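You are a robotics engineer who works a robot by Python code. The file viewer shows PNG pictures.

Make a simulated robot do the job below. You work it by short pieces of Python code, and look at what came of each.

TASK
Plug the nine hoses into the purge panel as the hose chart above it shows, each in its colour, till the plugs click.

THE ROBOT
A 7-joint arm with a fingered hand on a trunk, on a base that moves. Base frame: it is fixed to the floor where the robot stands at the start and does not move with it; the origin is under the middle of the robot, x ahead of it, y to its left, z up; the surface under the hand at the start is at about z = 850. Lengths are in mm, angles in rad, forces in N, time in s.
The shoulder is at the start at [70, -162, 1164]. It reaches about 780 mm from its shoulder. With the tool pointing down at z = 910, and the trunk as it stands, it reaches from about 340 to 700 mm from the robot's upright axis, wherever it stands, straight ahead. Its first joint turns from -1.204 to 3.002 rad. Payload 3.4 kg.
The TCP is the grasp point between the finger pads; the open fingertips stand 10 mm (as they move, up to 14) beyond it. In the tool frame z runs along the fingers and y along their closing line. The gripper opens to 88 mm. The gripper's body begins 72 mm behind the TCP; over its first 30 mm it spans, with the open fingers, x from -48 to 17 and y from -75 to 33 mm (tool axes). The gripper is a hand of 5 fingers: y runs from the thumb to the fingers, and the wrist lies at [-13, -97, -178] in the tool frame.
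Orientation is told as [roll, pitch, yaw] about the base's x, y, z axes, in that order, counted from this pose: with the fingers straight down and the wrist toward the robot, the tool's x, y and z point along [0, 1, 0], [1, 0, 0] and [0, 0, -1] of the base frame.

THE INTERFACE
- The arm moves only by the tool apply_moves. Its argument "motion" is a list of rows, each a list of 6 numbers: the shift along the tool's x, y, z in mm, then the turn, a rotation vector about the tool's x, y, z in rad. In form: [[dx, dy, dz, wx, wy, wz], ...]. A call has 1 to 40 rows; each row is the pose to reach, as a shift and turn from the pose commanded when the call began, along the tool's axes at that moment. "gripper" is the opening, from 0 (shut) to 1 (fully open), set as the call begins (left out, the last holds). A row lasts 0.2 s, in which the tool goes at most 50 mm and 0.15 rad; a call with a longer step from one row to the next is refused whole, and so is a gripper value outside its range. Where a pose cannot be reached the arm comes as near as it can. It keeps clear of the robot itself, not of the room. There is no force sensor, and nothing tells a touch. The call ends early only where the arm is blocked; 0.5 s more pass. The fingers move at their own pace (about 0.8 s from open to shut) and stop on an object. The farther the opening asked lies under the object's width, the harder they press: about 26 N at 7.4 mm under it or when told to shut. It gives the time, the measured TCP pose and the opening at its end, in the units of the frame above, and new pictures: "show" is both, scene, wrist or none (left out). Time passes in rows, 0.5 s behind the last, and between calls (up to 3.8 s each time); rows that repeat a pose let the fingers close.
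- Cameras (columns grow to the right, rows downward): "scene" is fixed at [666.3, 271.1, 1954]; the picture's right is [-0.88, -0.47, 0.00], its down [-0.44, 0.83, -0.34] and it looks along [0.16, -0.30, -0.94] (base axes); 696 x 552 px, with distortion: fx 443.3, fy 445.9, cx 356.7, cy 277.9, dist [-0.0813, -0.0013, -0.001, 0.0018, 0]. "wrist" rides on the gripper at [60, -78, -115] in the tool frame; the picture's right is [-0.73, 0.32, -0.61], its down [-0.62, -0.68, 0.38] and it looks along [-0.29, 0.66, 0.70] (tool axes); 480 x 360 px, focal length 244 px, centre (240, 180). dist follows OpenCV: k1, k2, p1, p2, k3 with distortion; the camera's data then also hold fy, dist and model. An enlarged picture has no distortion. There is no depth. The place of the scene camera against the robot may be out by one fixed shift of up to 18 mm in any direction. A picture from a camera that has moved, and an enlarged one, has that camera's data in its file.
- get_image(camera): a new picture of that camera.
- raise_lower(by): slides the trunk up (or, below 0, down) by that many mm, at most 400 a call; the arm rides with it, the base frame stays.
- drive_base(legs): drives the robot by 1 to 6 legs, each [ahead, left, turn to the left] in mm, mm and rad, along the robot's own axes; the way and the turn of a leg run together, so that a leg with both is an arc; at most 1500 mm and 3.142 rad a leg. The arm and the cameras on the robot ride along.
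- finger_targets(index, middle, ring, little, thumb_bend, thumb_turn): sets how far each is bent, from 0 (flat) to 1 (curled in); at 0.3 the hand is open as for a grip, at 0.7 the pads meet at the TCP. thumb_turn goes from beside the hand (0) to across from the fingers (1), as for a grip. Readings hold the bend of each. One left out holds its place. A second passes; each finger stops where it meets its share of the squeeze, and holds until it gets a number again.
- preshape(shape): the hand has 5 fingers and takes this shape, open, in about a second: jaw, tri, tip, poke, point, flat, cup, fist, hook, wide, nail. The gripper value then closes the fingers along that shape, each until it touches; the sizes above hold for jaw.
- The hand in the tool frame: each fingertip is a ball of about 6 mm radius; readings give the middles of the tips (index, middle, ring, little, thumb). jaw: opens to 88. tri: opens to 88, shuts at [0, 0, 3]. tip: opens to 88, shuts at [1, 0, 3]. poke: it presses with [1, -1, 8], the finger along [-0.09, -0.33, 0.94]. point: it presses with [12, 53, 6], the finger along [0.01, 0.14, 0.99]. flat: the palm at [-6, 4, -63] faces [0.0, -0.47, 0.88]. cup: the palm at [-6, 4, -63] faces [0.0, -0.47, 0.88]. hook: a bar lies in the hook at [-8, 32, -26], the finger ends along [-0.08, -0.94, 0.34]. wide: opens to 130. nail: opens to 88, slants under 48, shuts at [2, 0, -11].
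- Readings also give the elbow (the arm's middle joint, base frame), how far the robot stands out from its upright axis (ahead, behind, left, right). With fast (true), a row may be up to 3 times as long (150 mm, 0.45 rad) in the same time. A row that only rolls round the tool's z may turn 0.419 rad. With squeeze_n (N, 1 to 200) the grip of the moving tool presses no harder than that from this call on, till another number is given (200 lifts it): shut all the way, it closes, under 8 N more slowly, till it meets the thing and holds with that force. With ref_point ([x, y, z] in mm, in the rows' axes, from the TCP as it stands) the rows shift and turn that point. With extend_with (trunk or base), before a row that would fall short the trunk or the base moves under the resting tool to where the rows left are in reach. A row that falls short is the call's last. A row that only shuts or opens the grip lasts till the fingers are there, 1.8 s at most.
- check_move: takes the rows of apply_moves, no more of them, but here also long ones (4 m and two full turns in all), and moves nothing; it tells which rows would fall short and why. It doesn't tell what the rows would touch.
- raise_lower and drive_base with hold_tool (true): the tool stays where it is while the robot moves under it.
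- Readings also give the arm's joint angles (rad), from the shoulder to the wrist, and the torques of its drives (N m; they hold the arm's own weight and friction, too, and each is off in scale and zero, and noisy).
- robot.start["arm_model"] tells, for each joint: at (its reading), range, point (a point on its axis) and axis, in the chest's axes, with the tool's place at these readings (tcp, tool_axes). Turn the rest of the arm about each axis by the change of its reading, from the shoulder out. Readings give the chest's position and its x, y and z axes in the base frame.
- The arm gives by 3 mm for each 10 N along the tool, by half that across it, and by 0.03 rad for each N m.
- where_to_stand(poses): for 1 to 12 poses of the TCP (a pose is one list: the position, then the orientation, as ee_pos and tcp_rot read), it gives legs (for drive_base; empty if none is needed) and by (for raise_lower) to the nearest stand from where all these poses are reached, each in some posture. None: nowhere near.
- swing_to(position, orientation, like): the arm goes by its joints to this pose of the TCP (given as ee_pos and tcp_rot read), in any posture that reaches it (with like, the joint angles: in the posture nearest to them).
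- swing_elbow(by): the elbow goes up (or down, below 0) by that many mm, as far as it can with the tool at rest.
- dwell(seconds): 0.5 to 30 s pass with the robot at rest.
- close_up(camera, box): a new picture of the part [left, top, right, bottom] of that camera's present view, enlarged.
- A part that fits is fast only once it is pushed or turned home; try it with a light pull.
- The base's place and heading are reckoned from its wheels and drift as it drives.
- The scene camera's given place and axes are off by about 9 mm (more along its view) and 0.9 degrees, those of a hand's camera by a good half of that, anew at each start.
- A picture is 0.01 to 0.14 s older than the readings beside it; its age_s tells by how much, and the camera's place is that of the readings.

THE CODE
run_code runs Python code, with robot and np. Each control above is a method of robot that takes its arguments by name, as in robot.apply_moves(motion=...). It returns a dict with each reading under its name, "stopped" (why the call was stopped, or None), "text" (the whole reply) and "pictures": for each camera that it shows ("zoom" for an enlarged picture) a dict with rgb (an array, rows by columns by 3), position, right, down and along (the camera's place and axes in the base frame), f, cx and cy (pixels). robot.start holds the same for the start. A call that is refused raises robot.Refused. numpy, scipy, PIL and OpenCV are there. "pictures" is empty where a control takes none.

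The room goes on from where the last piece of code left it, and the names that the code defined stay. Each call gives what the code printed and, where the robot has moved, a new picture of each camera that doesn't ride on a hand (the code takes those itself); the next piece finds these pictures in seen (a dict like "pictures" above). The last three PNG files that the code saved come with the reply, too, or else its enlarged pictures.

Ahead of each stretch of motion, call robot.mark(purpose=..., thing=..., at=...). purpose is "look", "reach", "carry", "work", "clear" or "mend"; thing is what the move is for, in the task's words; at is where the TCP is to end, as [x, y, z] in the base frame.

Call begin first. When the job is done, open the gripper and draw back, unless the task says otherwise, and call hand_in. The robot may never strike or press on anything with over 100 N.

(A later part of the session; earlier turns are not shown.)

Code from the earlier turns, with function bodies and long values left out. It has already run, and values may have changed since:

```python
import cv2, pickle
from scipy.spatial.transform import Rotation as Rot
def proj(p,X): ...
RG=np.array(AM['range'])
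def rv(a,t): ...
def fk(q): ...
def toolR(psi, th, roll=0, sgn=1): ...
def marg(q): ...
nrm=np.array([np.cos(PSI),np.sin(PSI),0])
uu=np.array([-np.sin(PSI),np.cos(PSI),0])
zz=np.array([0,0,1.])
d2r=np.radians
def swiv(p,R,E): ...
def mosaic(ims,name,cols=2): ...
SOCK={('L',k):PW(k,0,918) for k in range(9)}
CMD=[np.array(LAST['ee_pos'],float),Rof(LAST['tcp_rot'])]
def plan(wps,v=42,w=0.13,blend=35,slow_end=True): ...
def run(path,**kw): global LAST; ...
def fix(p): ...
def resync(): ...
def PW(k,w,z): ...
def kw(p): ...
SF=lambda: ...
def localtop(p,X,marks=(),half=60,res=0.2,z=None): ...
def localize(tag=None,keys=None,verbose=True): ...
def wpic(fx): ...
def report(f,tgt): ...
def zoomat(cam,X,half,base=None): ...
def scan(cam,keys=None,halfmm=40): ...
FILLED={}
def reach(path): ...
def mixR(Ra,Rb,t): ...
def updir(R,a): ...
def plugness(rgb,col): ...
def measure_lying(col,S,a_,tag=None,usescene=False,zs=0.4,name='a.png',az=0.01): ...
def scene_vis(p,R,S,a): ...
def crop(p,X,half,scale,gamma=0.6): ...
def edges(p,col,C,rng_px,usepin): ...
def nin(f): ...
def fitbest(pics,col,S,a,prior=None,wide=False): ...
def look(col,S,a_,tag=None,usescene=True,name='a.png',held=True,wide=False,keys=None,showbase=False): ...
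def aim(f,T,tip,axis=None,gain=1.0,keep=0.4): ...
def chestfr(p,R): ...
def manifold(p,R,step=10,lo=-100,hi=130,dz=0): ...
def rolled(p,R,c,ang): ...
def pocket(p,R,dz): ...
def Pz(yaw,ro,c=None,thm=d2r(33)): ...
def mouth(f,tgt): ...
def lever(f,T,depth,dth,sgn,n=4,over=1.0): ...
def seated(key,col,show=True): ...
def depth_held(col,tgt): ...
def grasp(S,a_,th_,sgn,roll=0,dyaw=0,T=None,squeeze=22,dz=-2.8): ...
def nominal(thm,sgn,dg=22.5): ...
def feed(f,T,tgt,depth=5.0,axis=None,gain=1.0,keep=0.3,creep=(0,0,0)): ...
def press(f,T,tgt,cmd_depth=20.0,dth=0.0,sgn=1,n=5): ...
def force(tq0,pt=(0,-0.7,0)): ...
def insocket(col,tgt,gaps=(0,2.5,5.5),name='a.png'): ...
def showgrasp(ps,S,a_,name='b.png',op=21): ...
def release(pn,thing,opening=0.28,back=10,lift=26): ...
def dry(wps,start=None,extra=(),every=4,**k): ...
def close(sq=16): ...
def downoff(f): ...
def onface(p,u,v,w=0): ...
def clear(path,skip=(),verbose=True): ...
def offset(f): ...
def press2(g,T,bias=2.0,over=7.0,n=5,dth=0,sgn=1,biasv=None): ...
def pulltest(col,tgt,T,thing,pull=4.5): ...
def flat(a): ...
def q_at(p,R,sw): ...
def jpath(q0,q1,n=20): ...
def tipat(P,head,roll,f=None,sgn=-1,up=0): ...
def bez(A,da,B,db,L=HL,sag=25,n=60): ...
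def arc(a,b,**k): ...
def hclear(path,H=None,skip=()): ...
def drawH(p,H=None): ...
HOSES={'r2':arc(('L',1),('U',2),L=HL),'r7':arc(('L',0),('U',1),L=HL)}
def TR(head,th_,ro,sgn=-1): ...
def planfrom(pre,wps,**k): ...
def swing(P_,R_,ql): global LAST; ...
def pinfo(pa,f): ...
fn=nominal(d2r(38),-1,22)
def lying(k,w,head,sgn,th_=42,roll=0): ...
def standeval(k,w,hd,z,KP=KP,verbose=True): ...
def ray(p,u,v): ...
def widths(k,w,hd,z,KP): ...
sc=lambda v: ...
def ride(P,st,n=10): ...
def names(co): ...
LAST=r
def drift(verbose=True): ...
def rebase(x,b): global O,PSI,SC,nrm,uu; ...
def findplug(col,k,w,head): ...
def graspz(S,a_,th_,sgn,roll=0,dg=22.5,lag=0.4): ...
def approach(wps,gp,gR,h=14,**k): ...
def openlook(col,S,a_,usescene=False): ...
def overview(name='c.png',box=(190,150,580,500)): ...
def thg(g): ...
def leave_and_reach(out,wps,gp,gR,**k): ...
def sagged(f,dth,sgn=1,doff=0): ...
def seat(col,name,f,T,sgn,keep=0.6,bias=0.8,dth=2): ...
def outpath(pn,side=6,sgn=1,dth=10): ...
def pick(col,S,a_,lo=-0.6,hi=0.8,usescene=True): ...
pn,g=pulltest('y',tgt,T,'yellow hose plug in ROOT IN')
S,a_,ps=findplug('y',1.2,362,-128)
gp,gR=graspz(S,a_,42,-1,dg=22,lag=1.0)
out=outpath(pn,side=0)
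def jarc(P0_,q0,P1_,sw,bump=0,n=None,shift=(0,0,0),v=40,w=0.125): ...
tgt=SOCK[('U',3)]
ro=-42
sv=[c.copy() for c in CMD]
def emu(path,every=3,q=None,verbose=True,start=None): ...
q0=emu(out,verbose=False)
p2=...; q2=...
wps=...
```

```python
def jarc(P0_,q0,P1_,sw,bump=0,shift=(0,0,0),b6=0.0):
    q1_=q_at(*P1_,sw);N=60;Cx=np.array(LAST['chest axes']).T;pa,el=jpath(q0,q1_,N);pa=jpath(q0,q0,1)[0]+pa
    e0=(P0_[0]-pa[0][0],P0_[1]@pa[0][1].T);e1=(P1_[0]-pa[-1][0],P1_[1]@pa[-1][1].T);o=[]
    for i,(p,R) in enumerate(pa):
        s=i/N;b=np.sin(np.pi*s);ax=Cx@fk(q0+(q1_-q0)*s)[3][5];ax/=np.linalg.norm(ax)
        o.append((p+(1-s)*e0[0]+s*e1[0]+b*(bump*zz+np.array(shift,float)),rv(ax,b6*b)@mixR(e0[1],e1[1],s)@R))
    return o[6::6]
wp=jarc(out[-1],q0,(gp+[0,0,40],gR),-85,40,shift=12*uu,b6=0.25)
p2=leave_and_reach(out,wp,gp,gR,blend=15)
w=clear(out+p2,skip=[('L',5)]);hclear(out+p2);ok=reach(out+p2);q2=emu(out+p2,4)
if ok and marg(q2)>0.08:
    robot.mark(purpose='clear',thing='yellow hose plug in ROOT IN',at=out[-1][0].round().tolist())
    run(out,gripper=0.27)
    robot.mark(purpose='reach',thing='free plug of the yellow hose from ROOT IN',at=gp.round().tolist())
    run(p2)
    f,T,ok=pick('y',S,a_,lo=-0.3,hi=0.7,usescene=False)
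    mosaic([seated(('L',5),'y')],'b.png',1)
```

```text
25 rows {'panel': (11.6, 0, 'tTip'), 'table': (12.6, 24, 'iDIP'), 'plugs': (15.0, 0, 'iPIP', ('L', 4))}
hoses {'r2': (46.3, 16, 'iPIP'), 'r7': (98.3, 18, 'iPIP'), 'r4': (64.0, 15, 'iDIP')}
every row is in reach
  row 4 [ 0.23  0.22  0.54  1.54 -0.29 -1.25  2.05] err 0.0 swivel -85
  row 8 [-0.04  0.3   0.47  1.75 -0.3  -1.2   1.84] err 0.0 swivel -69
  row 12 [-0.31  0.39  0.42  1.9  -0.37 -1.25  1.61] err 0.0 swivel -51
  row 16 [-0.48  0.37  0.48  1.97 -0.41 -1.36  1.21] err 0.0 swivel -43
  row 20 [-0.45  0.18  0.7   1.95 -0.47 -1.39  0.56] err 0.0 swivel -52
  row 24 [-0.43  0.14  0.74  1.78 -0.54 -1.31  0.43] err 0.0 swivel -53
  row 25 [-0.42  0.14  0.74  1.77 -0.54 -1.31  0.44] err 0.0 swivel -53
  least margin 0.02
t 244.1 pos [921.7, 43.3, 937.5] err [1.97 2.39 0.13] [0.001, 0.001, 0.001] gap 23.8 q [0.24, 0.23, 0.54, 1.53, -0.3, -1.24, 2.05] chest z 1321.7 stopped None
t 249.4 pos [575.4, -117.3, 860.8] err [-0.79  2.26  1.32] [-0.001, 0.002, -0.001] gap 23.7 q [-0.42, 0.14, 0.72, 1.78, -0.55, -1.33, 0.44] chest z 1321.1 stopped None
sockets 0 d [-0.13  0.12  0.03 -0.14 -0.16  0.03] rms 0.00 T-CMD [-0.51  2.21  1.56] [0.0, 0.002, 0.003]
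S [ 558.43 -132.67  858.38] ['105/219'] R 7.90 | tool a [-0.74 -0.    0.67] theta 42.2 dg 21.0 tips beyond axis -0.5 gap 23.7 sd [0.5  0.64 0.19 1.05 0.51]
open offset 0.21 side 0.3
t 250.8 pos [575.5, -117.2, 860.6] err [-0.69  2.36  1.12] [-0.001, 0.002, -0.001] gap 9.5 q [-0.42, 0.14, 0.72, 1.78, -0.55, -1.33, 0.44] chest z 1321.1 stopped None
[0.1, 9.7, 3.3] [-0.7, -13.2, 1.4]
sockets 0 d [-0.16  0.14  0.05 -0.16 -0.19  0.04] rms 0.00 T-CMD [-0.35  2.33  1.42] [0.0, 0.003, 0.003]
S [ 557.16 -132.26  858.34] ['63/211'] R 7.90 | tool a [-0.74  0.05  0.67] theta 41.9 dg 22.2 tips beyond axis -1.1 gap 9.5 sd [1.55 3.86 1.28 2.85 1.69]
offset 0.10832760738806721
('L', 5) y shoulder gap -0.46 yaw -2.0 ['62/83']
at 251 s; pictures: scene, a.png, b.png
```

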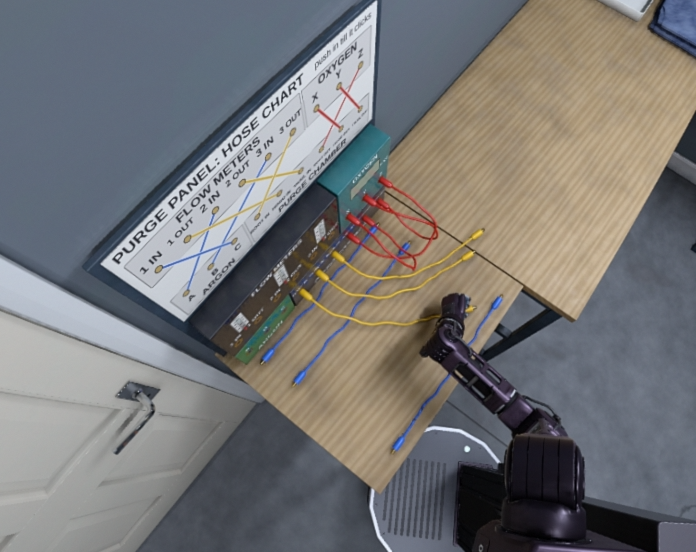

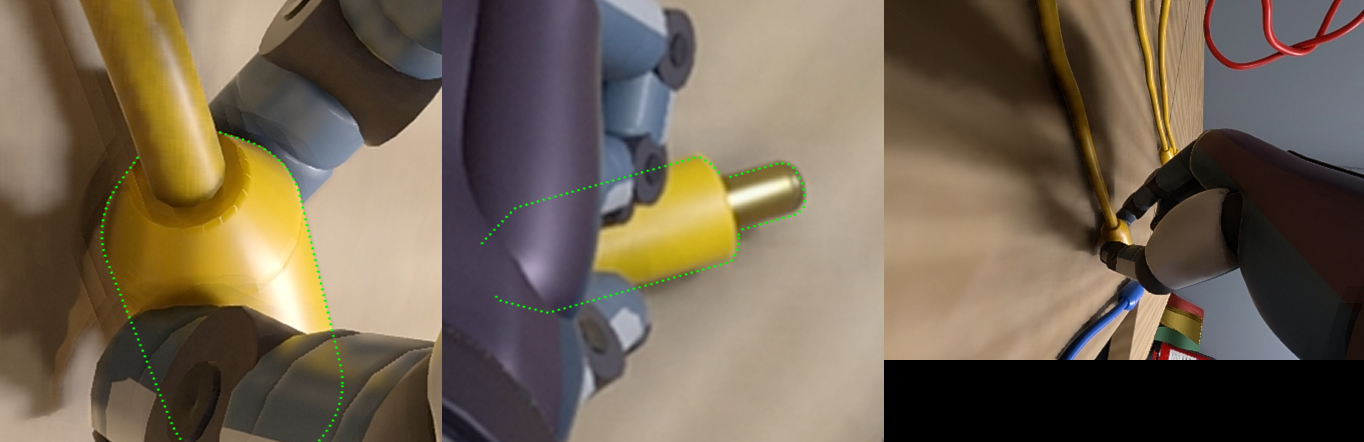

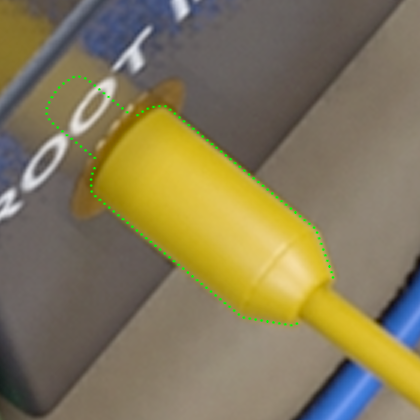

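```python
CMD[0]=CMD[0]+[0.2,1.3,0.8]
fm=nominal(d2r(38),-1,23)
wps=[(CMD[0]+[0,0,26],CMD[1]),tipat(PW(0.8,290,935),-90,-3,fm,up=6),tipat(PW(1.5,165,1040),-45,-25,fm,up=12),tipat(PW(2.7,58,1035),-8,ro,fm,up=4),tipat(tgt-13*nrm,0,ro,fm)]
path,ok=dry(wps,extra=[tipat(tgt+12*nrm,0,ro,fm),tipat(tgt+22*nrm,0,ro,fm)],every=3);hclear(path)
qe=emu(path,verbose=False)
if ok and qe[6]>-2.1 and qe[5]<-0.3:
    robot.mark(purpose='carry',thing='yellow hose plug to 3 OUT',at=wps[-1][0].round().tolist())
    run(path)
    TQ0=np.array(LAST['joint torques'])
    f,T,fx=look('y',fm,None,'U3a',wide=True,showbase=True);report(f,tgt);print('offset',offset(f))
    _=overview()
```

```text
21 rows {'panel': (38.0, 20, 'little'), 'table': (31.0, 0, 'iDIP'), 'plugs': (35.9, 20, 'tTip', ('U', 2))}
every row is in reach
  row 3 [-0.51  0.18  0.75  1.94 -0.41 -1.27  0.23] err 0.0 swivel -48
  row 6 [-0.69  0.31  0.74  2.   -0.16 -1.08  0.07] err 0.0 swivel -32
  row 9 [-0.82  0.53  0.73  2.06  0.07 -1.06 -0.12] err 0.0 swivel -20
  row 12 [-0.95  0.78  0.79  2.08  0.33 -1.06 -0.35] err 0.0 swivel -10
  row 15 [-1.01  1.    0.83  2.    0.59 -1.   -0.65] err 0.0 swivel -4
  row 18 [-1.03  1.25  0.77  1.83  0.84 -0.91 -0.97] err 0.0 swivel 4
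  row 21 [-1.04  1.59  0.55  1.51  1.27 -0.64 -1.31] err 0.0 swivel 23
  least margin 0.07
hoses {'r2': (26.9, 10, 'iTip'), 'r7': (64.9, 9, 'iTip'), 'r4': (44.2, 9, 'iTip')}
t 256.1 pos [883.1, -69.6, 1016.1] err [-1.75  0.9   1.1 ] [-0.003, -0.005, -0.007] gap 9.0 q [-0.68, 1.54, 0.24, 1.54, 1.21, -0.69, -1.28] chest z 1322.2 stopped None
sockets 4 d [ 1.08 -0.13 -0.22  0.26  0.86 -1.19] rms 0.02 T-CMD [-2.24  1.05 -0.02] [-0.002, -0.004, -0.004]
S [ 904.38  -77.73 1013.6 ] ['94/236', '50/91'] R 7.98 | tool a [-0.78 -0.03  0.63] theta 38.8 dg 22.9 tips beyond axis -0.6 gap 9.0 sd [0.35 0.13 0.33 0.31 0.8 ]
tip from socket: left -2.27 up -0.02 depth -17.26 | axis left -2.2 up 1.0 deg
offset -0.7465741154478882
at 256 s; pictures: scene, a.png, c.png
```

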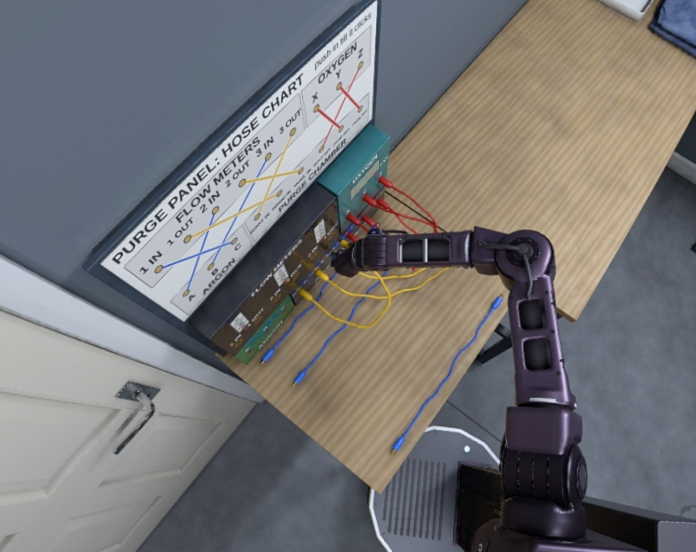

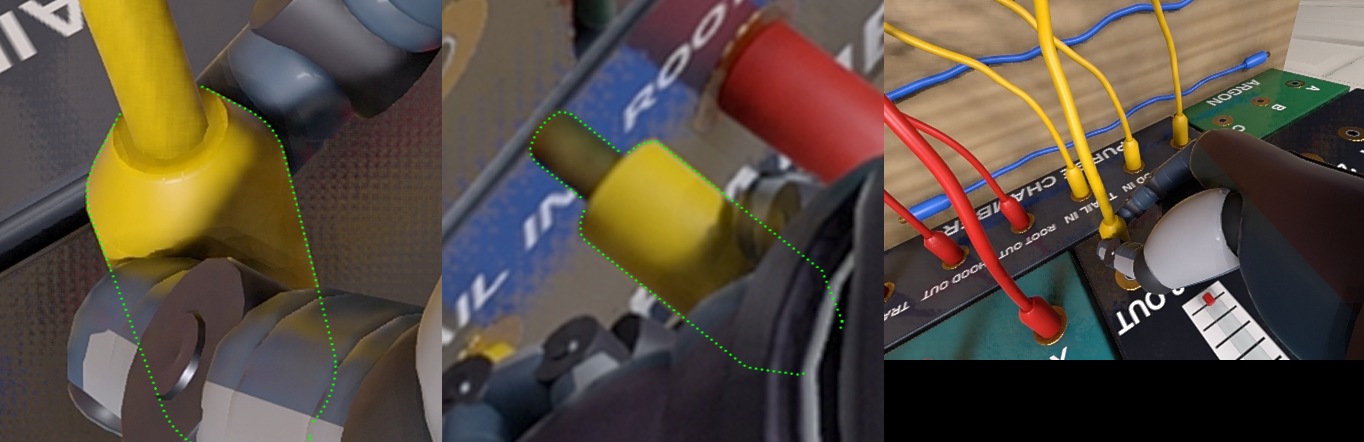

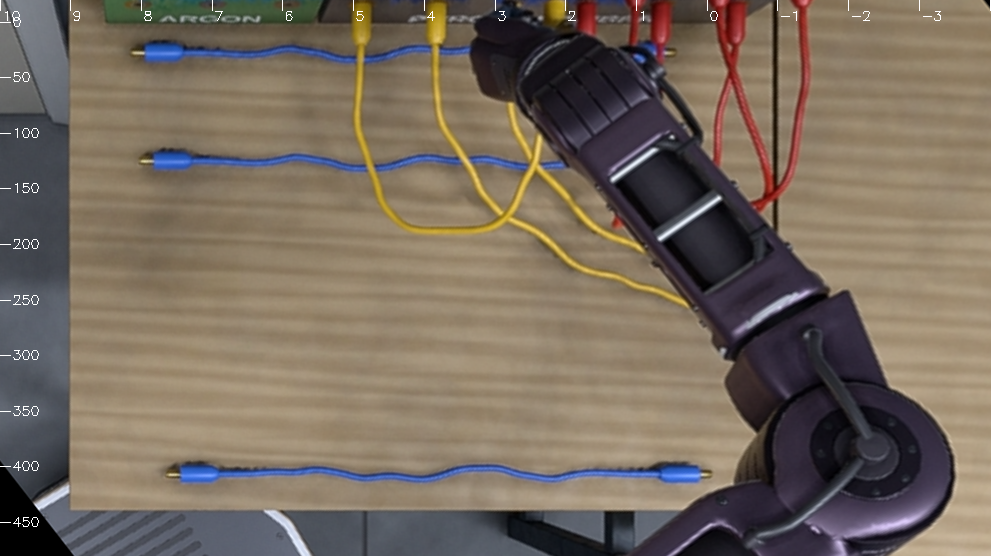

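```python
def pinchpos(T):
    c_=T[0]+T[1]@np.array([0.9,-0.8,3.0])-tgt;ud=updir(T[1],nrm);y_=np.cross(nrm,ud);y_*=np.sign(y_@T[1][:,1])
    print('pinch from socket axis: toward thumb %.2f toward hand %.2f depth %.2f'%(-c_@y_,c_@ud,c_@nrm))
g,T=seat('y','yellow hose plug into 3 OUT',f,T,-1,dth=0,bias=0.9);pinchpos(T)
```

```text
6 rows {'panel': (6.7, 5, 'little'), 'table': (150.5, 5, 'iDIP'), 'plugs': (37.1, 0, 'tTip', ('U', 2))}
every row is in reach
t 257.6 pos [905.6, -71.1, 1015.1] err [-1.29  2.03 -0.5 ] [-0.005, 0.001, 0.0] gap 9.0 q [-0.89, 1.76, 0.22, 1.4, 1.54, -0.48, -1.42] chest z 1321.7 stopped None
gap 8.79 lean left -0.4 up 2.1 ['71/246', '28/91'] dg 21.2 lag [ 2.36 -1.    1.4 ] F [10.05 -2.82 -5.07] [0.9 9.1 2.9] [  2.8 -12.    2.2]
theta 37.5 offset -0.69
6 rows {'panel': (0.8, 5, 'little'), 'table': (151.8, 0, 'iDIP'), 'plugs': (36.7, 3, 'tTip', ('U', 2))}
t 259.2 pos [914.7, -75.0, 1017.5] err [-7.73  1.73  0.14] [0.001, 0.007, -0.004] gap 8.4 q [-1.02, 1.82, 0.3, 1.31, 1.72, -0.45, -1.56] chest z 1322.6 stopped None
gap 0.55 lean left 2.6 up 0.7 ['66/243', '17/90'] dg 18.8 lag [ 7.12 -0.31  2.04] F [23.44 -7.61 -7.63] [0.9 9.1 2.9] [  4.1 -12.4   2.3]
theta 36.2 offset -0.72
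1 rows {'panel': (7.6, 0, 'little'), 'table': (150.3, 0, 'iDIP'), 'plugs': (36.5, 0, 'tTip', ('U', 2))}
pinch from socket axis: toward thumb -0.17 toward hand -0.08 depth -17.86
at 259 s; pictures: scene, b.png, a.png
```

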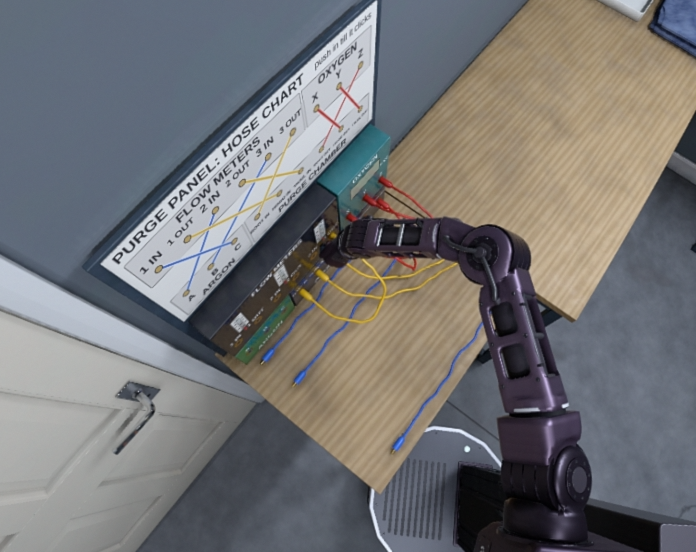

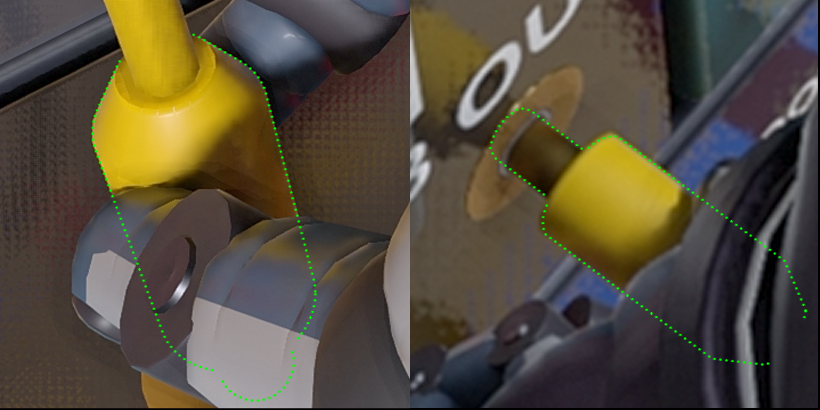

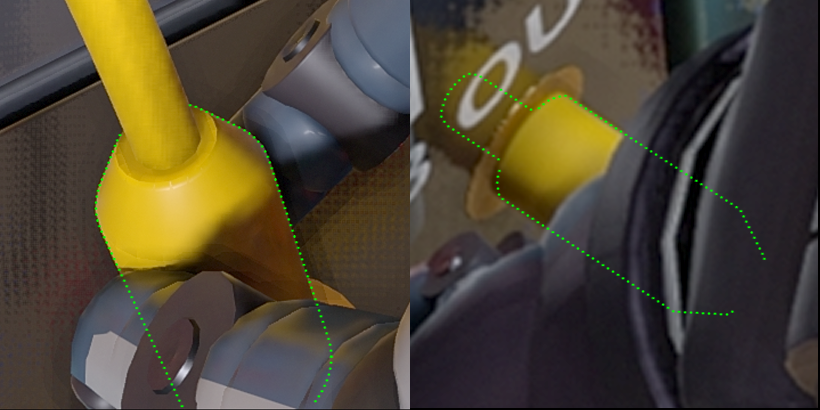

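```python
mosaic([seated(('U',3),'y'),seated(('U',1),'r'),seated(('L',5),'y')],'a.png',3)
```

```text
('U', 3) y shoulder gap 0.21 yaw 2.7 ['19/90']
('U', 1) r shoulder gap -0.80 yaw 0.2 ['59/85']
('L', 5) y shoulder gap -0.36 yaw -1.9 ['61/83']
at 259 s; pictures: a.png
```

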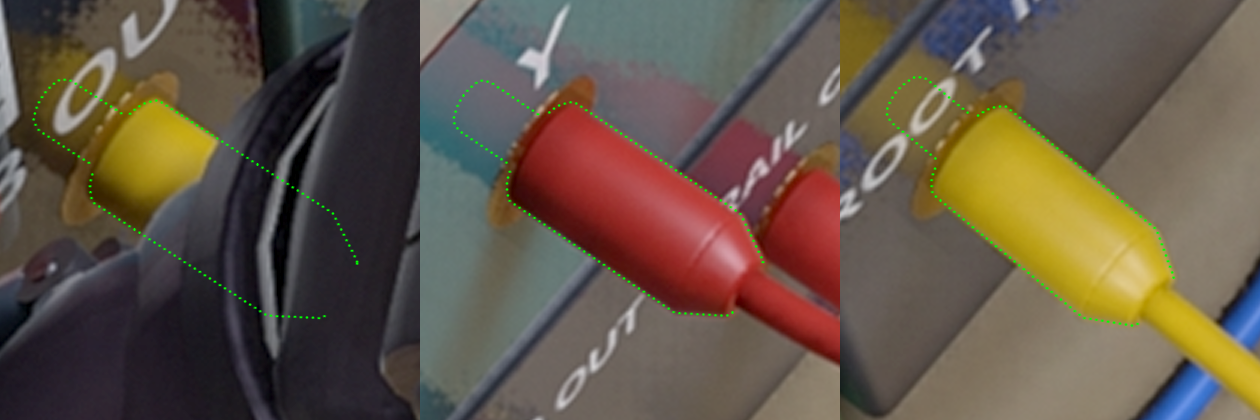

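```python
run([(CMD[0]+1.0*uu-2.0*nrm,CMD[1]),(CMD[0]+1.8*uu-0.5*nrm,CMD[1]),(CMD[0]+1.8*uu+1.0*nrm,CMD[1])])
g,T=insocket('y',tgt,gaps=(-1,0.5));print('theta %.1f offset %.2f'%(thg(g),offset(g)));clear([T]);pinchpos(T)
mosaic([seated(('U',3),'y'),seated(('U',1),'r')],'b.png',2)
```

```text
t 260.2 pos [916.6, -74.5, 1015.5] err [-7.12  0.63 -1.86] [0.003, 0.006, -0.006] gap 9.5 q [-1.03, 1.83, 0.3, 1.31, 1.72, -0.44, -1.54] chest z 1321.3 stopped None
gap 0.41 lean left 1.0 up 0.4 ['69/246', '15/90'] dg 18.1 lag [7.51 0.2  2.85] F [ 25.66  -3.55 -10.73] [0.9 8.1 2.9] [  3.7 -12.8   2.4]
theta 37.4 offset -0.45
1 rows {'panel': (6.9, 0, 'little'), 'table': (149.5, 0, 'iDIP'), 'plugs': (37.5, 0, 'tTip', ('U', 2))}
pinch from socket axis: toward thumb -1.66 toward hand 0.13 depth -17.26
('U', 3) y shoulder gap 0.18 yaw 0.2 ['13/90']
('U', 1) r shoulder gap -0.79 yaw 0.3 ['59/85']
at 260 s; pictures: scene, a.png, b.png
```

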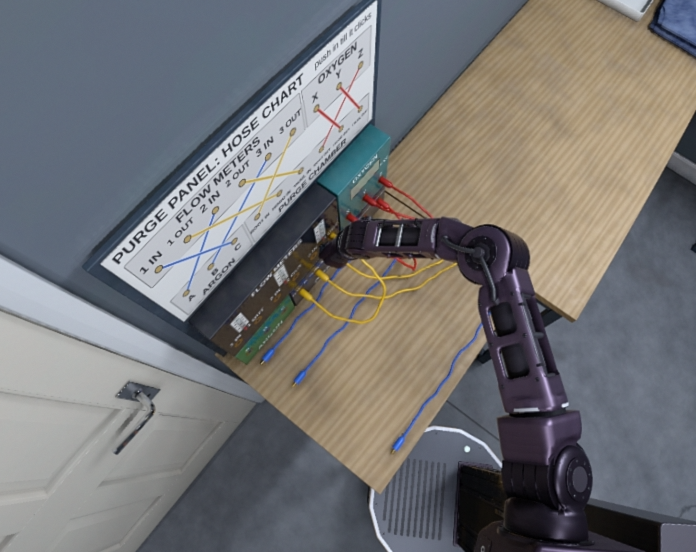

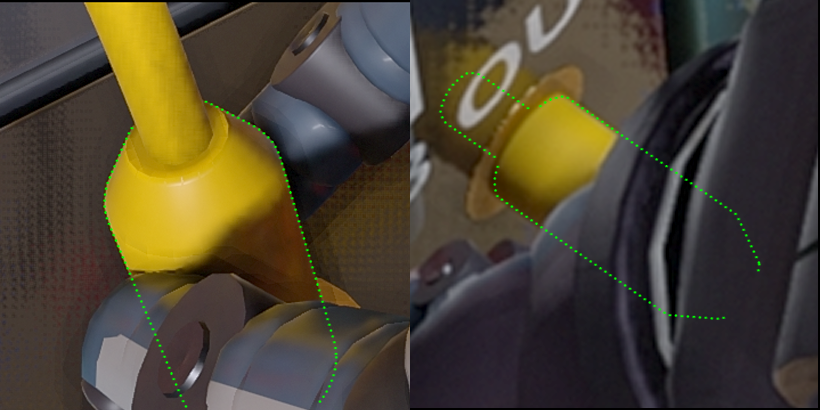

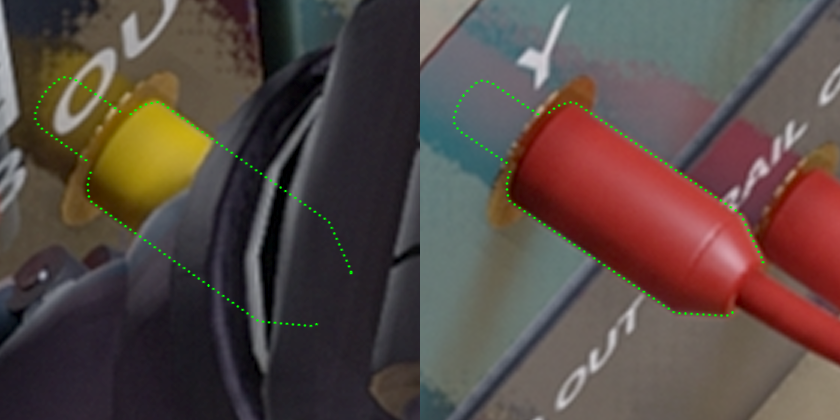

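```python
pn,g=pulltest('y',tgt,T,'yellow hose plug in 3 OUT')
def bigzoom(key,half=20,gamma=0.7):
    X=SOCK[key];p=fix(zoomat('scene',X-8*nrm,58,SF()))
    us=np.arange(half,-half,-0.08);ws=np.arange(-12,48,0.08);U,Wd=np.meshgrid(us,ws)
    P=X+U.reshape(-1,1)*uu-Wd.reshape(-1,1)*nrm
    uv=proj(p,P).astype(np.float32).reshape(len(ws),len(us),2)-0.5
    im=cv2.remap(np.asarray(p['rgb']).astype(np.uint8),uv[...,0],uv[...,1],cv2.INTER_CUBIC);im=(255*(im/255.)**gamma).astype(np.uint8)
    for w_ in(0,28.45,34.5):cv2.line(im,(0,int((w_+12)/0.08)),(25,int((w_+12)/0.08)),(0,255,0),1);cv2.line(im,(im.shape[1]-25,int((w_+12)/0.08)),(im.shape[1],int((w_+12)/0.08)),(0,255,0),1)
    cv2.putText(im,'%s%d'%key,(5,20),0,0.7,(255,255,255),2);return im
mosaic([bigzoom(k,14) for k in(('U',3),('U',1),('L',5),('L',4))],'b.png',4)
```

```text
t 261.1 pos [912.4, -73.2, 1015.0] err [ 2.52 -0.26  0.49] [0.001, -0.006, 0.0] gap 9.0 q [-0.94, 1.79, 0.24, 1.37, 1.6, -0.44, -1.46] chest z 1320.6 stopped None
gap 0.21 lean left 0.6 up 1.6 ['65/241', '20/90'] dg 20.9 lag [-3.03 -0.06  1.51] F [-1.12  0.37 -6.38] [0.9 8.1 2.9] [  1.1 -14.    1.7]
at 261 s; pictures: scene, a.png, b.png
```

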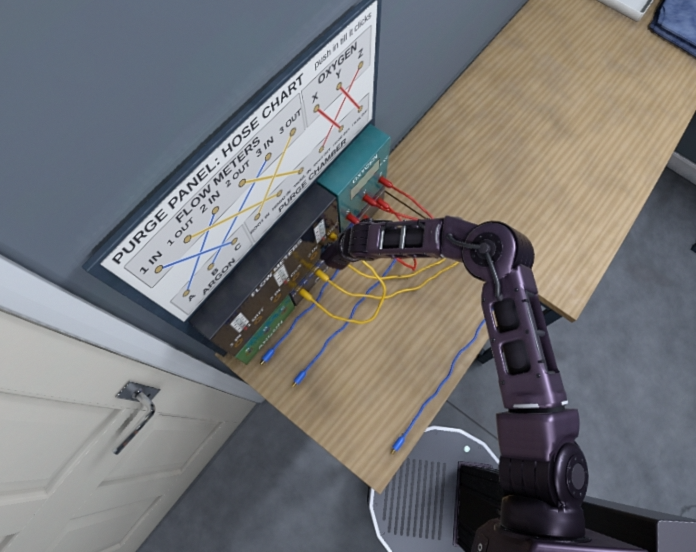

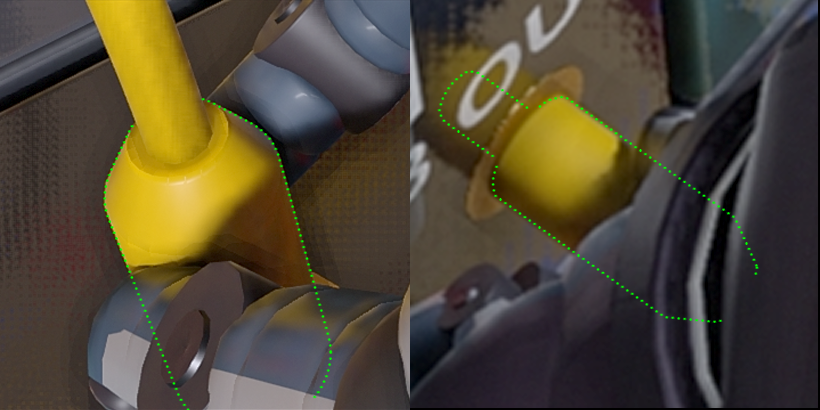

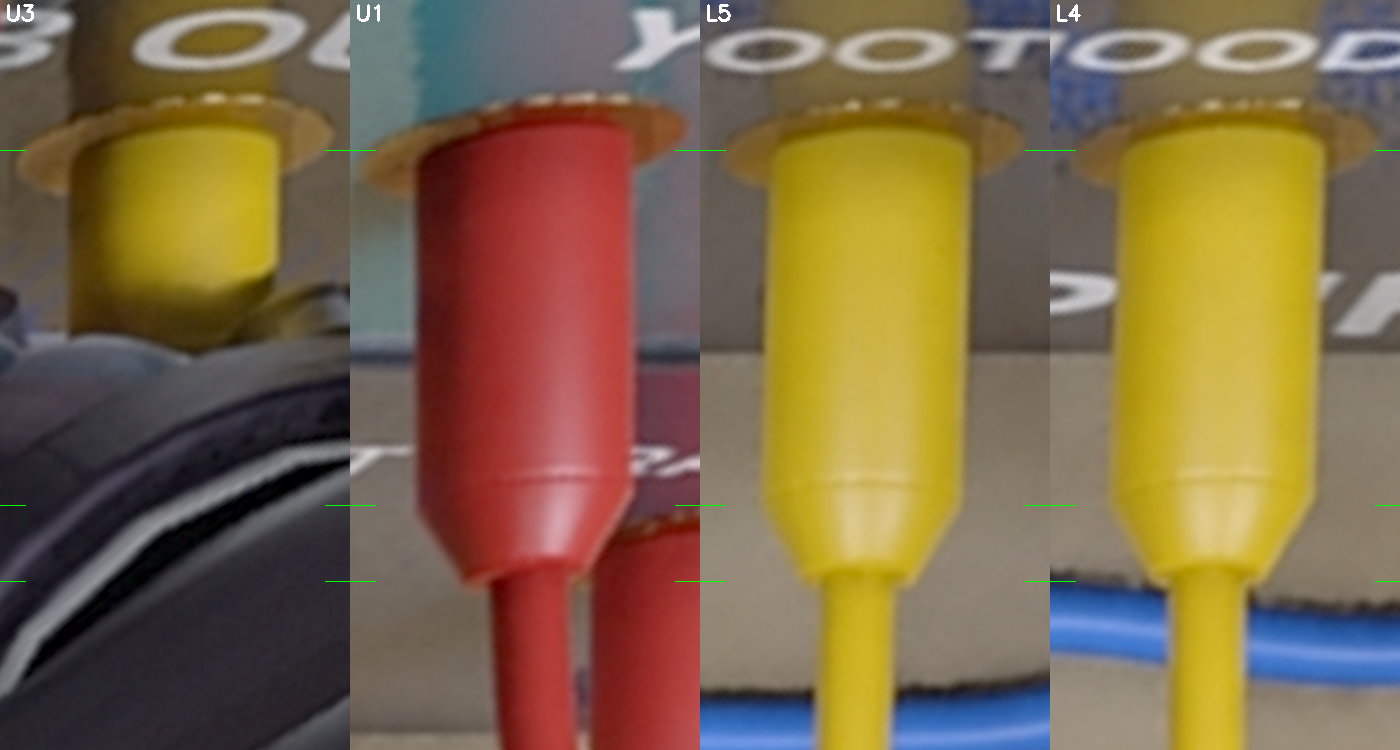

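```python
b0=bigzoom(('U',3),14)
pc=pn+9.5*nrm
robot.mark(purpose='work',thing='press yellow hose plug home in 3 OUT',at=pc.round().tolist())
run([(pn+3*nrm,CMD[1]),(pc+1.5*zz,CMD[1]),(pc+3.0*zz+0.5*uu,CMD[1]),(pc+1.2*zz+0.5*uu+1*nrm,CMD[1])])
g,T=insocket('y',tgt,gaps=(-1,0.5));print('theta %.1f offset %.2f'%(thg(g),offset(g)));clear([T]);pinchpos(T)
mosaic([b0,bigzoom(('U',3),14),bigzoom(('U',0),14),bigzoom(('L',3),14)],'b.png',4)
```

```text
t 262.2 pos [915.4, -73.1, 1014.9] err [-9.35  1.91 -0.81] [0.003, 0.005, -0.006] gap 9.2 q [-1.04, 1.83, 0.3, 1.3, 1.74, -0.44, -1.55] chest z 1321.3 stopped None
gap 0.07 lean left 1.2 up -1.1 ['72/238', '14/90'] dg 17.8 lag [8.67 0.85 1.47] F [ 27.88  -5.68 -10.57] [0.9 8.1 2.9] [  1.1 -13.3   1.7]
theta 38.4 offset 0.28
1 rows {'panel': (7.1, 0, 'little'), 'table': (149.2, 0, 'iDIP'), 'plugs': (37.1, 0, 'tTip', ('U', 2))}
pinch from socket axis: toward thumb -1.57 toward hand -0.31 depth -17.42
at 262 s; pictures: scene, a.png, b.png
```

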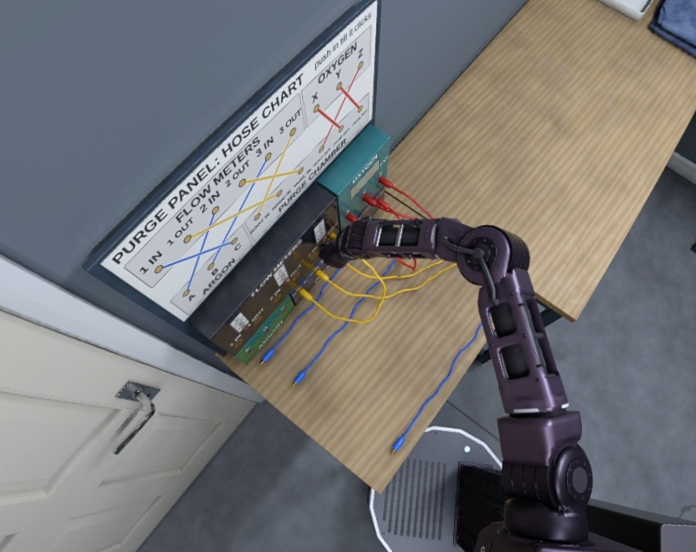

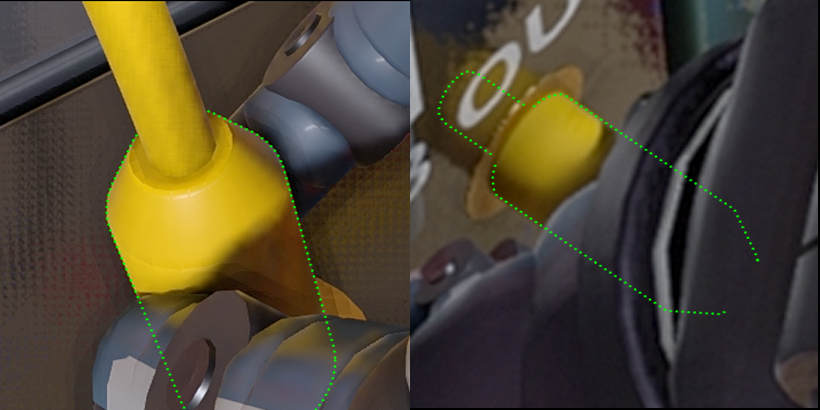

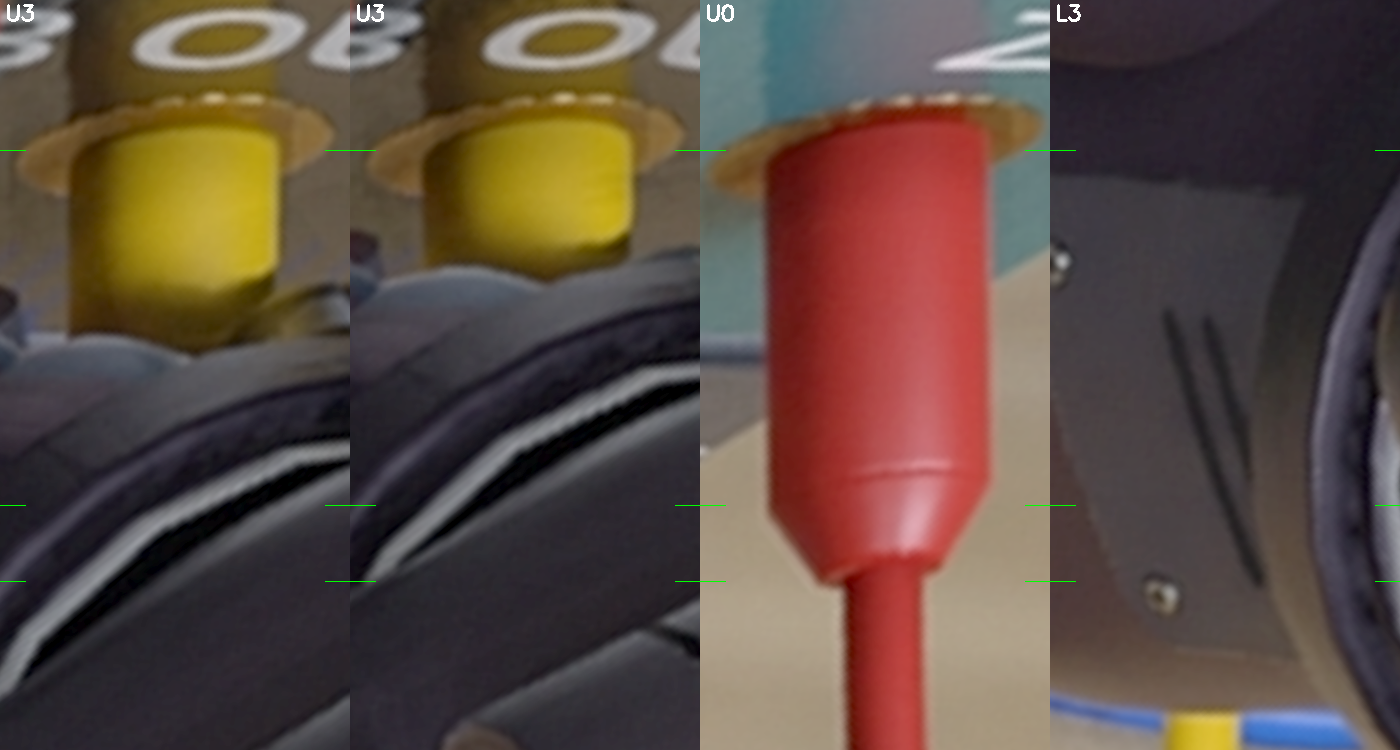

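```python
FILLED[('U',3)]='y';HOSES['F']=arc(('L',5),('U',3),L=395,sag=15)
pn=T[0]-3.0*nrm
S,a_,ps=findplug('b',7.95,27,90)
def rakepose(S,a_,dyaw,roll,dg,dw=0,dz=0,th_=42):
    R=toolR(np.arctan2(a_[1],a_[0])+d2r(dyaw),d2r(th_),d2r(roll),1);return S-dg*a_-dw*nrm+[0,0,dz]-R@np.array([0.9,-0.3,3.0]),R
for dy,ro_ in((-20,-5),(-25,-5)):
    rp_,rR=rakepose(S,a_,dy,ro_,19,1.8,0.3);clear([(rp_,rR),(rp_+[0,0,30],rR)])
    print([np.r_[kw(rp_+rR@np.array(t_)),(rp_+rR@np.array(t_))[2]].round(1).tolist() for t_ in((0.2,18.4,3.8),(0,-18.8,2.8))])
manifold(rp_,rR,step=20,lo=-95,hi=50)
R0_=CMD[1].copy();ud=updir(R0_,nrm)
out=[(pn,R0_),(pn-3*nrm+1*ud,R0_),(pn-10*nrm+9*ud,R0_),(pn-22*nrm+22*ud+5*zz,R0_),(pn-36*nrm+36*ud+14*zz,R0_)]
hov=(rp_+[0,0,28]-3*nrm,rR)
q0=emu(out,5)
for wps in([(PW(5.3,100,1040),mixR(R0_,rR,0.35)),(PW(7.2,70,960),mixR(R0_,rR,0.8)),hov],jarc(out[-1],q0,hov,-60,0)):
    path=planfrom(out,wps);print([np.r_[kw(p),p[2]].round(1).tolist() for p,R in path[4::3]]);clear(path,skip=[('U',3)]);hclear(path[3:]);reach(path);emu(path,4)
```

```text
b S [961.01 233.64 856.7 ] kw [ 7.96 26.93] head 90.0 [ 0.17  0.99 -0.  ] ['80/89']
2 rows {'panel': (3.1, 0, 'iPIP'), 'table': (7.2, 0, 'little'), 'plugs': (67.9, 1, 'palmL', ('L', 5))}
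[[7.6, 11.4, 858.4], [7.8, 46.5, 855.7]]
2 rows {'panel': (5.4, 1, 'iDIP'), 'table': (7.2, 0, 'little'), 'plugs': (69.1, 1, 'palmL', ('L', 5))}
[[7.5, 12.0, 858.4], [7.8, 46.0, 855.7]]
  -88 [ 0.26  0.15  0.42  1.14  0.35 -0.47  0.53] 0.55 elbow z 1035
  -68 [ 0.21  0.32  0.13  1.14  0.22 -0.41  0.99] 0.72 elbow z 1042
  -48 [ 0.21  0.49 -0.17  1.14  0.02 -0.39  1.51] 0.89 elbow z 1059
  -28 [ 0.28  0.65 -0.51  1.14 -0.18 -0.4   2.04] 0.96 elbow z 1085
   -8 [ 0.43  0.78 -0.92  1.14 -0.33 -0.46  2.51] 0.49 elbow z 1116
   12 [ 0.67  0.85 -1.39  1.14 -0.4  -0.53  2.91] 0.09 elbow z 1149
   32 [ 0.93  0.84 -1.89  1.14 -0.41 -0.61 -3.02] -0.02 elbow z 1179
  row 5 [-0.4   1.83 -0.23  1.61  1.44 -0.52 -1.23] err 0.0 swivel 37
  least margin 0.15
[[3.4, 57.7, 1055.8], [4.1, 71.6, 1050.6], [4.8, 88.3, 1044.3], [5.5, 97.2, 1032.6], [6.1, 88.0, 1008.0], [6.6, 78.8, 983.4], [7.2, 67.8, 956.2], [7.5, 43.2, 907.5]]
28 rows {'panel': (8.4, 27, 'iDIP'), 'table': (35.2, 27, 'little'), 'plugs': (37.1, 0, 'tTip', ('U', 2))}
hoses {'r2': (63.2, 0, 'tTip'), 'r7': (123.5, 0, 'tTip'), 'r4': (137.1, 0, 'iTip'), 'F': (20.7, 0, 'iTip')}
every row is in reach
  row 4 [-0.65  1.81 -0.02  1.5   1.51 -0.48 -1.33] err 0.0 swivel 38
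  row 8 [-0.41  1.79 -0.15  1.68  1.41 -0.54 -0.89] err 0.0 swivel 32
  row 12 [-0.47  1.67  0.03  1.8   1.22 -0.58 -0.27] err 0.0 swivel 22
  row 16 [-1.    1.76  0.4   1.79  0.79 -0.37  0.71] err 0.0 swivel 30
  row 20 [-1.15  2.22  0.06  1.74 -0.51 -0.52  2.91] err 0.0 swivel 65
  row 24 [-1.15  2.19  0.32  1.75 -0.25 -0.71  3.  ] err 129.6 swivel 60
  row 28 [-1.15  2.17  0.51  1.74 -0.09 -0.86  3.  ] err 253.2 swivel 57
  least margin 0.00
[[3.4, 57.7, 1055.8], [3.5, 54.6, 1032.8], [3.6, 51.2, 1003.1], [4.0, 47.6, 972.7], [4.5, 43.4, 943.9], [5.2, 39.0, 918.8], [6.1, 35.1, 899.9], [7.2, 33.1, 889.4]]
28 rows {'panel': (7.1, 24, 'iPIP'), 'table': (35.2, 27, 'little'), 'plugs': (-2.8, 19, 'tTip', ('L', 5))}
hoses {'r2': (63.2, 0, 'tTip'), 'r7': (123.5, 0, 'tTip'), 'r4': (113.3, 9, 'tTip'), 'F': (-3.2, 16, 'tTip')}
every row is in reach
  row 4 [-0.65  1.81 -0.02  1.5   1.51 -0.48 -1.33] err 0.0 swivel 38
  row 8 [-0.41  1.71 -0.17  1.57  1.31 -0.47 -0.93] err 0.0 swivel 31
  row 12 [-0.26  1.33 -0.03  1.52  1.05 -0.59 -0.59] err 0.0 swivel 5
  row 16 [-0.13  1.04  0.05  1.46  0.84 -0.61 -0.23] err 0.0 swivel -15
  row 20 [-0.01  0.72  0.16  1.4   0.63 -0.63  0.09] err 0.0 swivel -38
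  row 24 [ 0.12  0.4   0.3   1.34  0.44 -0.62  0.38] err 0.0 swivel -65
  row 28 [ 0.23  0.14  0.43  1.29  0.29 -0.59  0.6 ] err 0.0 swivel -88
  least margin 0.15
at 262 s; pictures: scene, 1700_zoom.png
```

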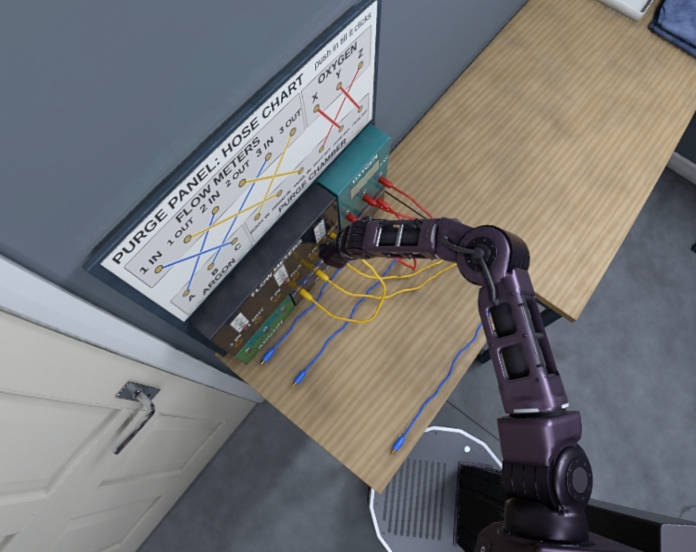

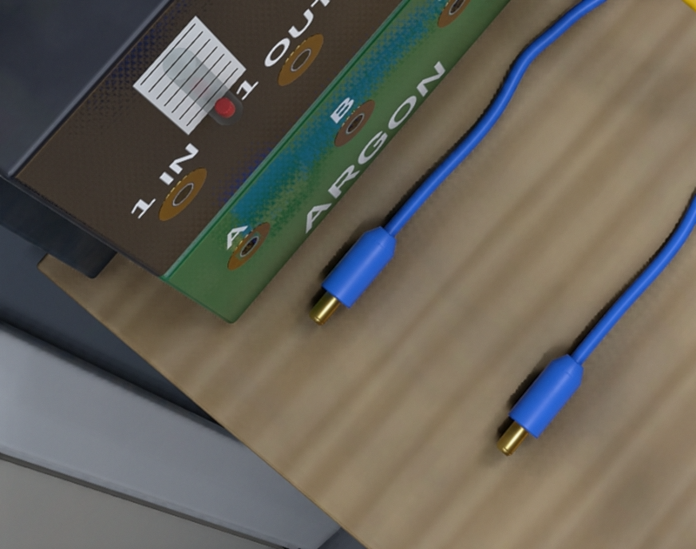

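```python
rp_,rR=rakepose(S,a_,-24,-5,19,1.8,0.3);hov=(rp_+[0,0,26]-3*nrm,rR)
for bump,sh,b6 in((45,70*uu-20*nrm,0),(45,70*uu-20*nrm,-0.3),(30,90*uu-15*nrm,-0.4)):
    wps=jarc(out[-1],q0,hov,-70,bump,shift=sh,b6=b6)
    path=planfrom(out,wps,blend=20);print([np.r_[kw(p),p[2]].round(1).tolist() for p,R in path[4::3]]);clear(path,skip=[('U',3)]);hclear(path[5:]);reach(path);emu(path,4)
```

```text
[[3.4, 57.7, 1055.8], [3.9, 58.9, 1050.7], [4.5, 59.6, 1040.0], [5.1, 58.3, 1022.8], [5.7, 54.4, 997.9], [6.2, 48.0, 966.8], [6.7, 40.6, 932.1], [7.4, 34.6, 898.1]]
28 rows {'panel': (8.0, 27, 'iDIP'), 'table': (33.2, 27, 'little'), 'plugs': (37.1, 0, 'tTip', ('U', 2))}
hoses {'r2': (85.0, 0, 'tTip'), 'r7': (142.8, 0, 'tTip'), 'r4': (161.9, 0, 'iTip'), 'F': (42.8, 0, 'iTip')}
every row is in reach
  row 4 [-0.65  1.81 -0.02  1.5   1.51 -0.48 -1.33] err 0.0 swivel 38
  row 8 [-0.35  1.74 -0.18  1.67  1.23 -0.52 -0.79] err 0.0 swivel 29
  row 12 [-0.19  1.37 -0.04  1.75  0.89 -0.74 -0.34] err 0.0 swivel 1
  row 16 [-0.07  1.04  0.02  1.74  0.63 -0.82  0.04] err 0.0 swivel -21
  row 20 [ 0.02  0.7   0.11  1.65  0.43 -0.79  0.32] err 0.0 swivel -42
  row 24 [ 0.11  0.41  0.22  1.47  0.33 -0.67  0.55] err 0.0 swivel -63
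  row 28 [ 0.21  0.21  0.33  1.28  0.3  -0.56  0.71] err 0.0 swivel -80
  least margin 0.15
[[3.4, 57.7, 1055.8], [3.9, 58.9, 1050.6], [4.5, 59.6, 1039.7], [5.1, 58.3, 1022.8], [5.6, 54.6, 999.1], [6.1, 48.8, 970.2], [6.6, 42.0, 938.5], [7.2, 35.8, 906.7], [7.6, 32.9, 885.4]]
29 rows {'panel': (6.9, 25, 'iPIP'), 'table': (33.2, 28, 'little'), 'plugs': (37.1, 0, 'tTip', ('U', 2))}
hoses {'r2': (85.4, 0, 'tTip'), 'r7': (143.2, 0, 'tTip'), 'r4': (161.7, 0, 'iTip'), 'F': (42.7, 0, 'iTip')}
would fall short: row 20, 21, 22, 23, 24, 25, 26, 27, 28, 29 (row 20: joint 1 at its end (1 is at the shoulder); short by 5.0 mm and 0.035 rad; another posture of the arm reaches the last pose; with extend_with the robot looks for a place from which the rows are in reach)
  row 4 [-0.65  1.81 -0.02  1.5   1.51 -0.48 -1.33] err 0.0 swivel 38
  row 8 [-0.6   1.83  0.01  1.64  1.32 -0.57 -0.77] err 0.0 swivel 35
  row 12 [-0.89  1.91  0.27  1.64  1.18 -0.57 -0.05] err 0.0 swivel 37
  row 16 [-1.09  2.01  0.36  1.62  0.95 -0.49  0.75] err 0.0 swivel 42
  row 20 [-1.15  2.4  -0.02  1.59 -0.11 -0.37  2.71] err 17.7 swivel 75
  row 24 [-1.15  2.29  0.2   1.62 -0.13 -0.59  3.  ] err 122.4 swivel 68
  row 28 [-1.15  2.17  0.49  1.72 -0.1  -0.82  3.  ] err 243.1 swivel 58
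  row 29 [-1.15  2.16  0.51  1.74 -0.1  -0.84  3.  ] err 255.3 swivel 58
  least margin 0.00
[[3.4, 57.7, 1055.8], [4.0, 57.1, 1045.0], [4.8, 56.0, 1028.7], [5.4, 53.6, 1008.1], [6.0, 49.4, 983.1], [6.4, 44.1, 955.7], [6.9, 38.6, 927.7], [7.3, 34.3, 901.8], [7.6, 32.9, 885.4]]
29 rows {'panel': (-0.5, 16, 'palmL'), 'table': (33.2, 28, 'little'), 'plugs': (37.1, 0, 'tTip', ('U', 2))}
hoses {'r2': (86.1, 0, 'tTip'), 'r7': (144.3, 0, 'tTip'), 'r4': (161.7, 0, 'iTip'), 'F': (43.0, 0, 'tTip')}
would fall short: row 19, 20, 21, 22, 23, 24, 25, 26, 27, 28, 29 (row 19: joint 1 at its end (1 is at the shoulder); short by 14.0 mm and 0.122 rad; another posture of the arm reaches the last pose; with extend_with the robot looks for a place from which the rows are in reach)
  row 4 [-0.65  1.81 -0.02  1.5   1.51 -0.48 -1.33] err 0.0 swivel 38
  row 8 [-0.72  1.9   0.08  1.61  1.35 -0.56 -0.73] err 0.0 swivel 39
  row 12 [-1.01  2.07  0.28  1.56  1.31 -0.54 -0.02] err 0.0 swivel 45
  row 16 [-1.13  2.3   0.16  1.51  1.19 -0.32  0.83] err 0.0 swivel 61
  row 20 [-1.15  2.56 -0.1   1.51 -0.18 -0.27  2.99] err 52.5 swivel 84
  row 24 [-1.15  2.35  0.2   1.58 -0.05 -0.54  3.  ] err 135.4 swivel 69
  row 28 [-1.15  2.17  0.49  1.72 -0.1  -0.81  3.  ] err 244.4 swivel 58
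  row 29 [-1.15  2.16  0.51  1.74 -0.1  -0.84  3.  ] err 255.3 swivel 58
  least margin 0.00
at 262 s; pictures: scene
```

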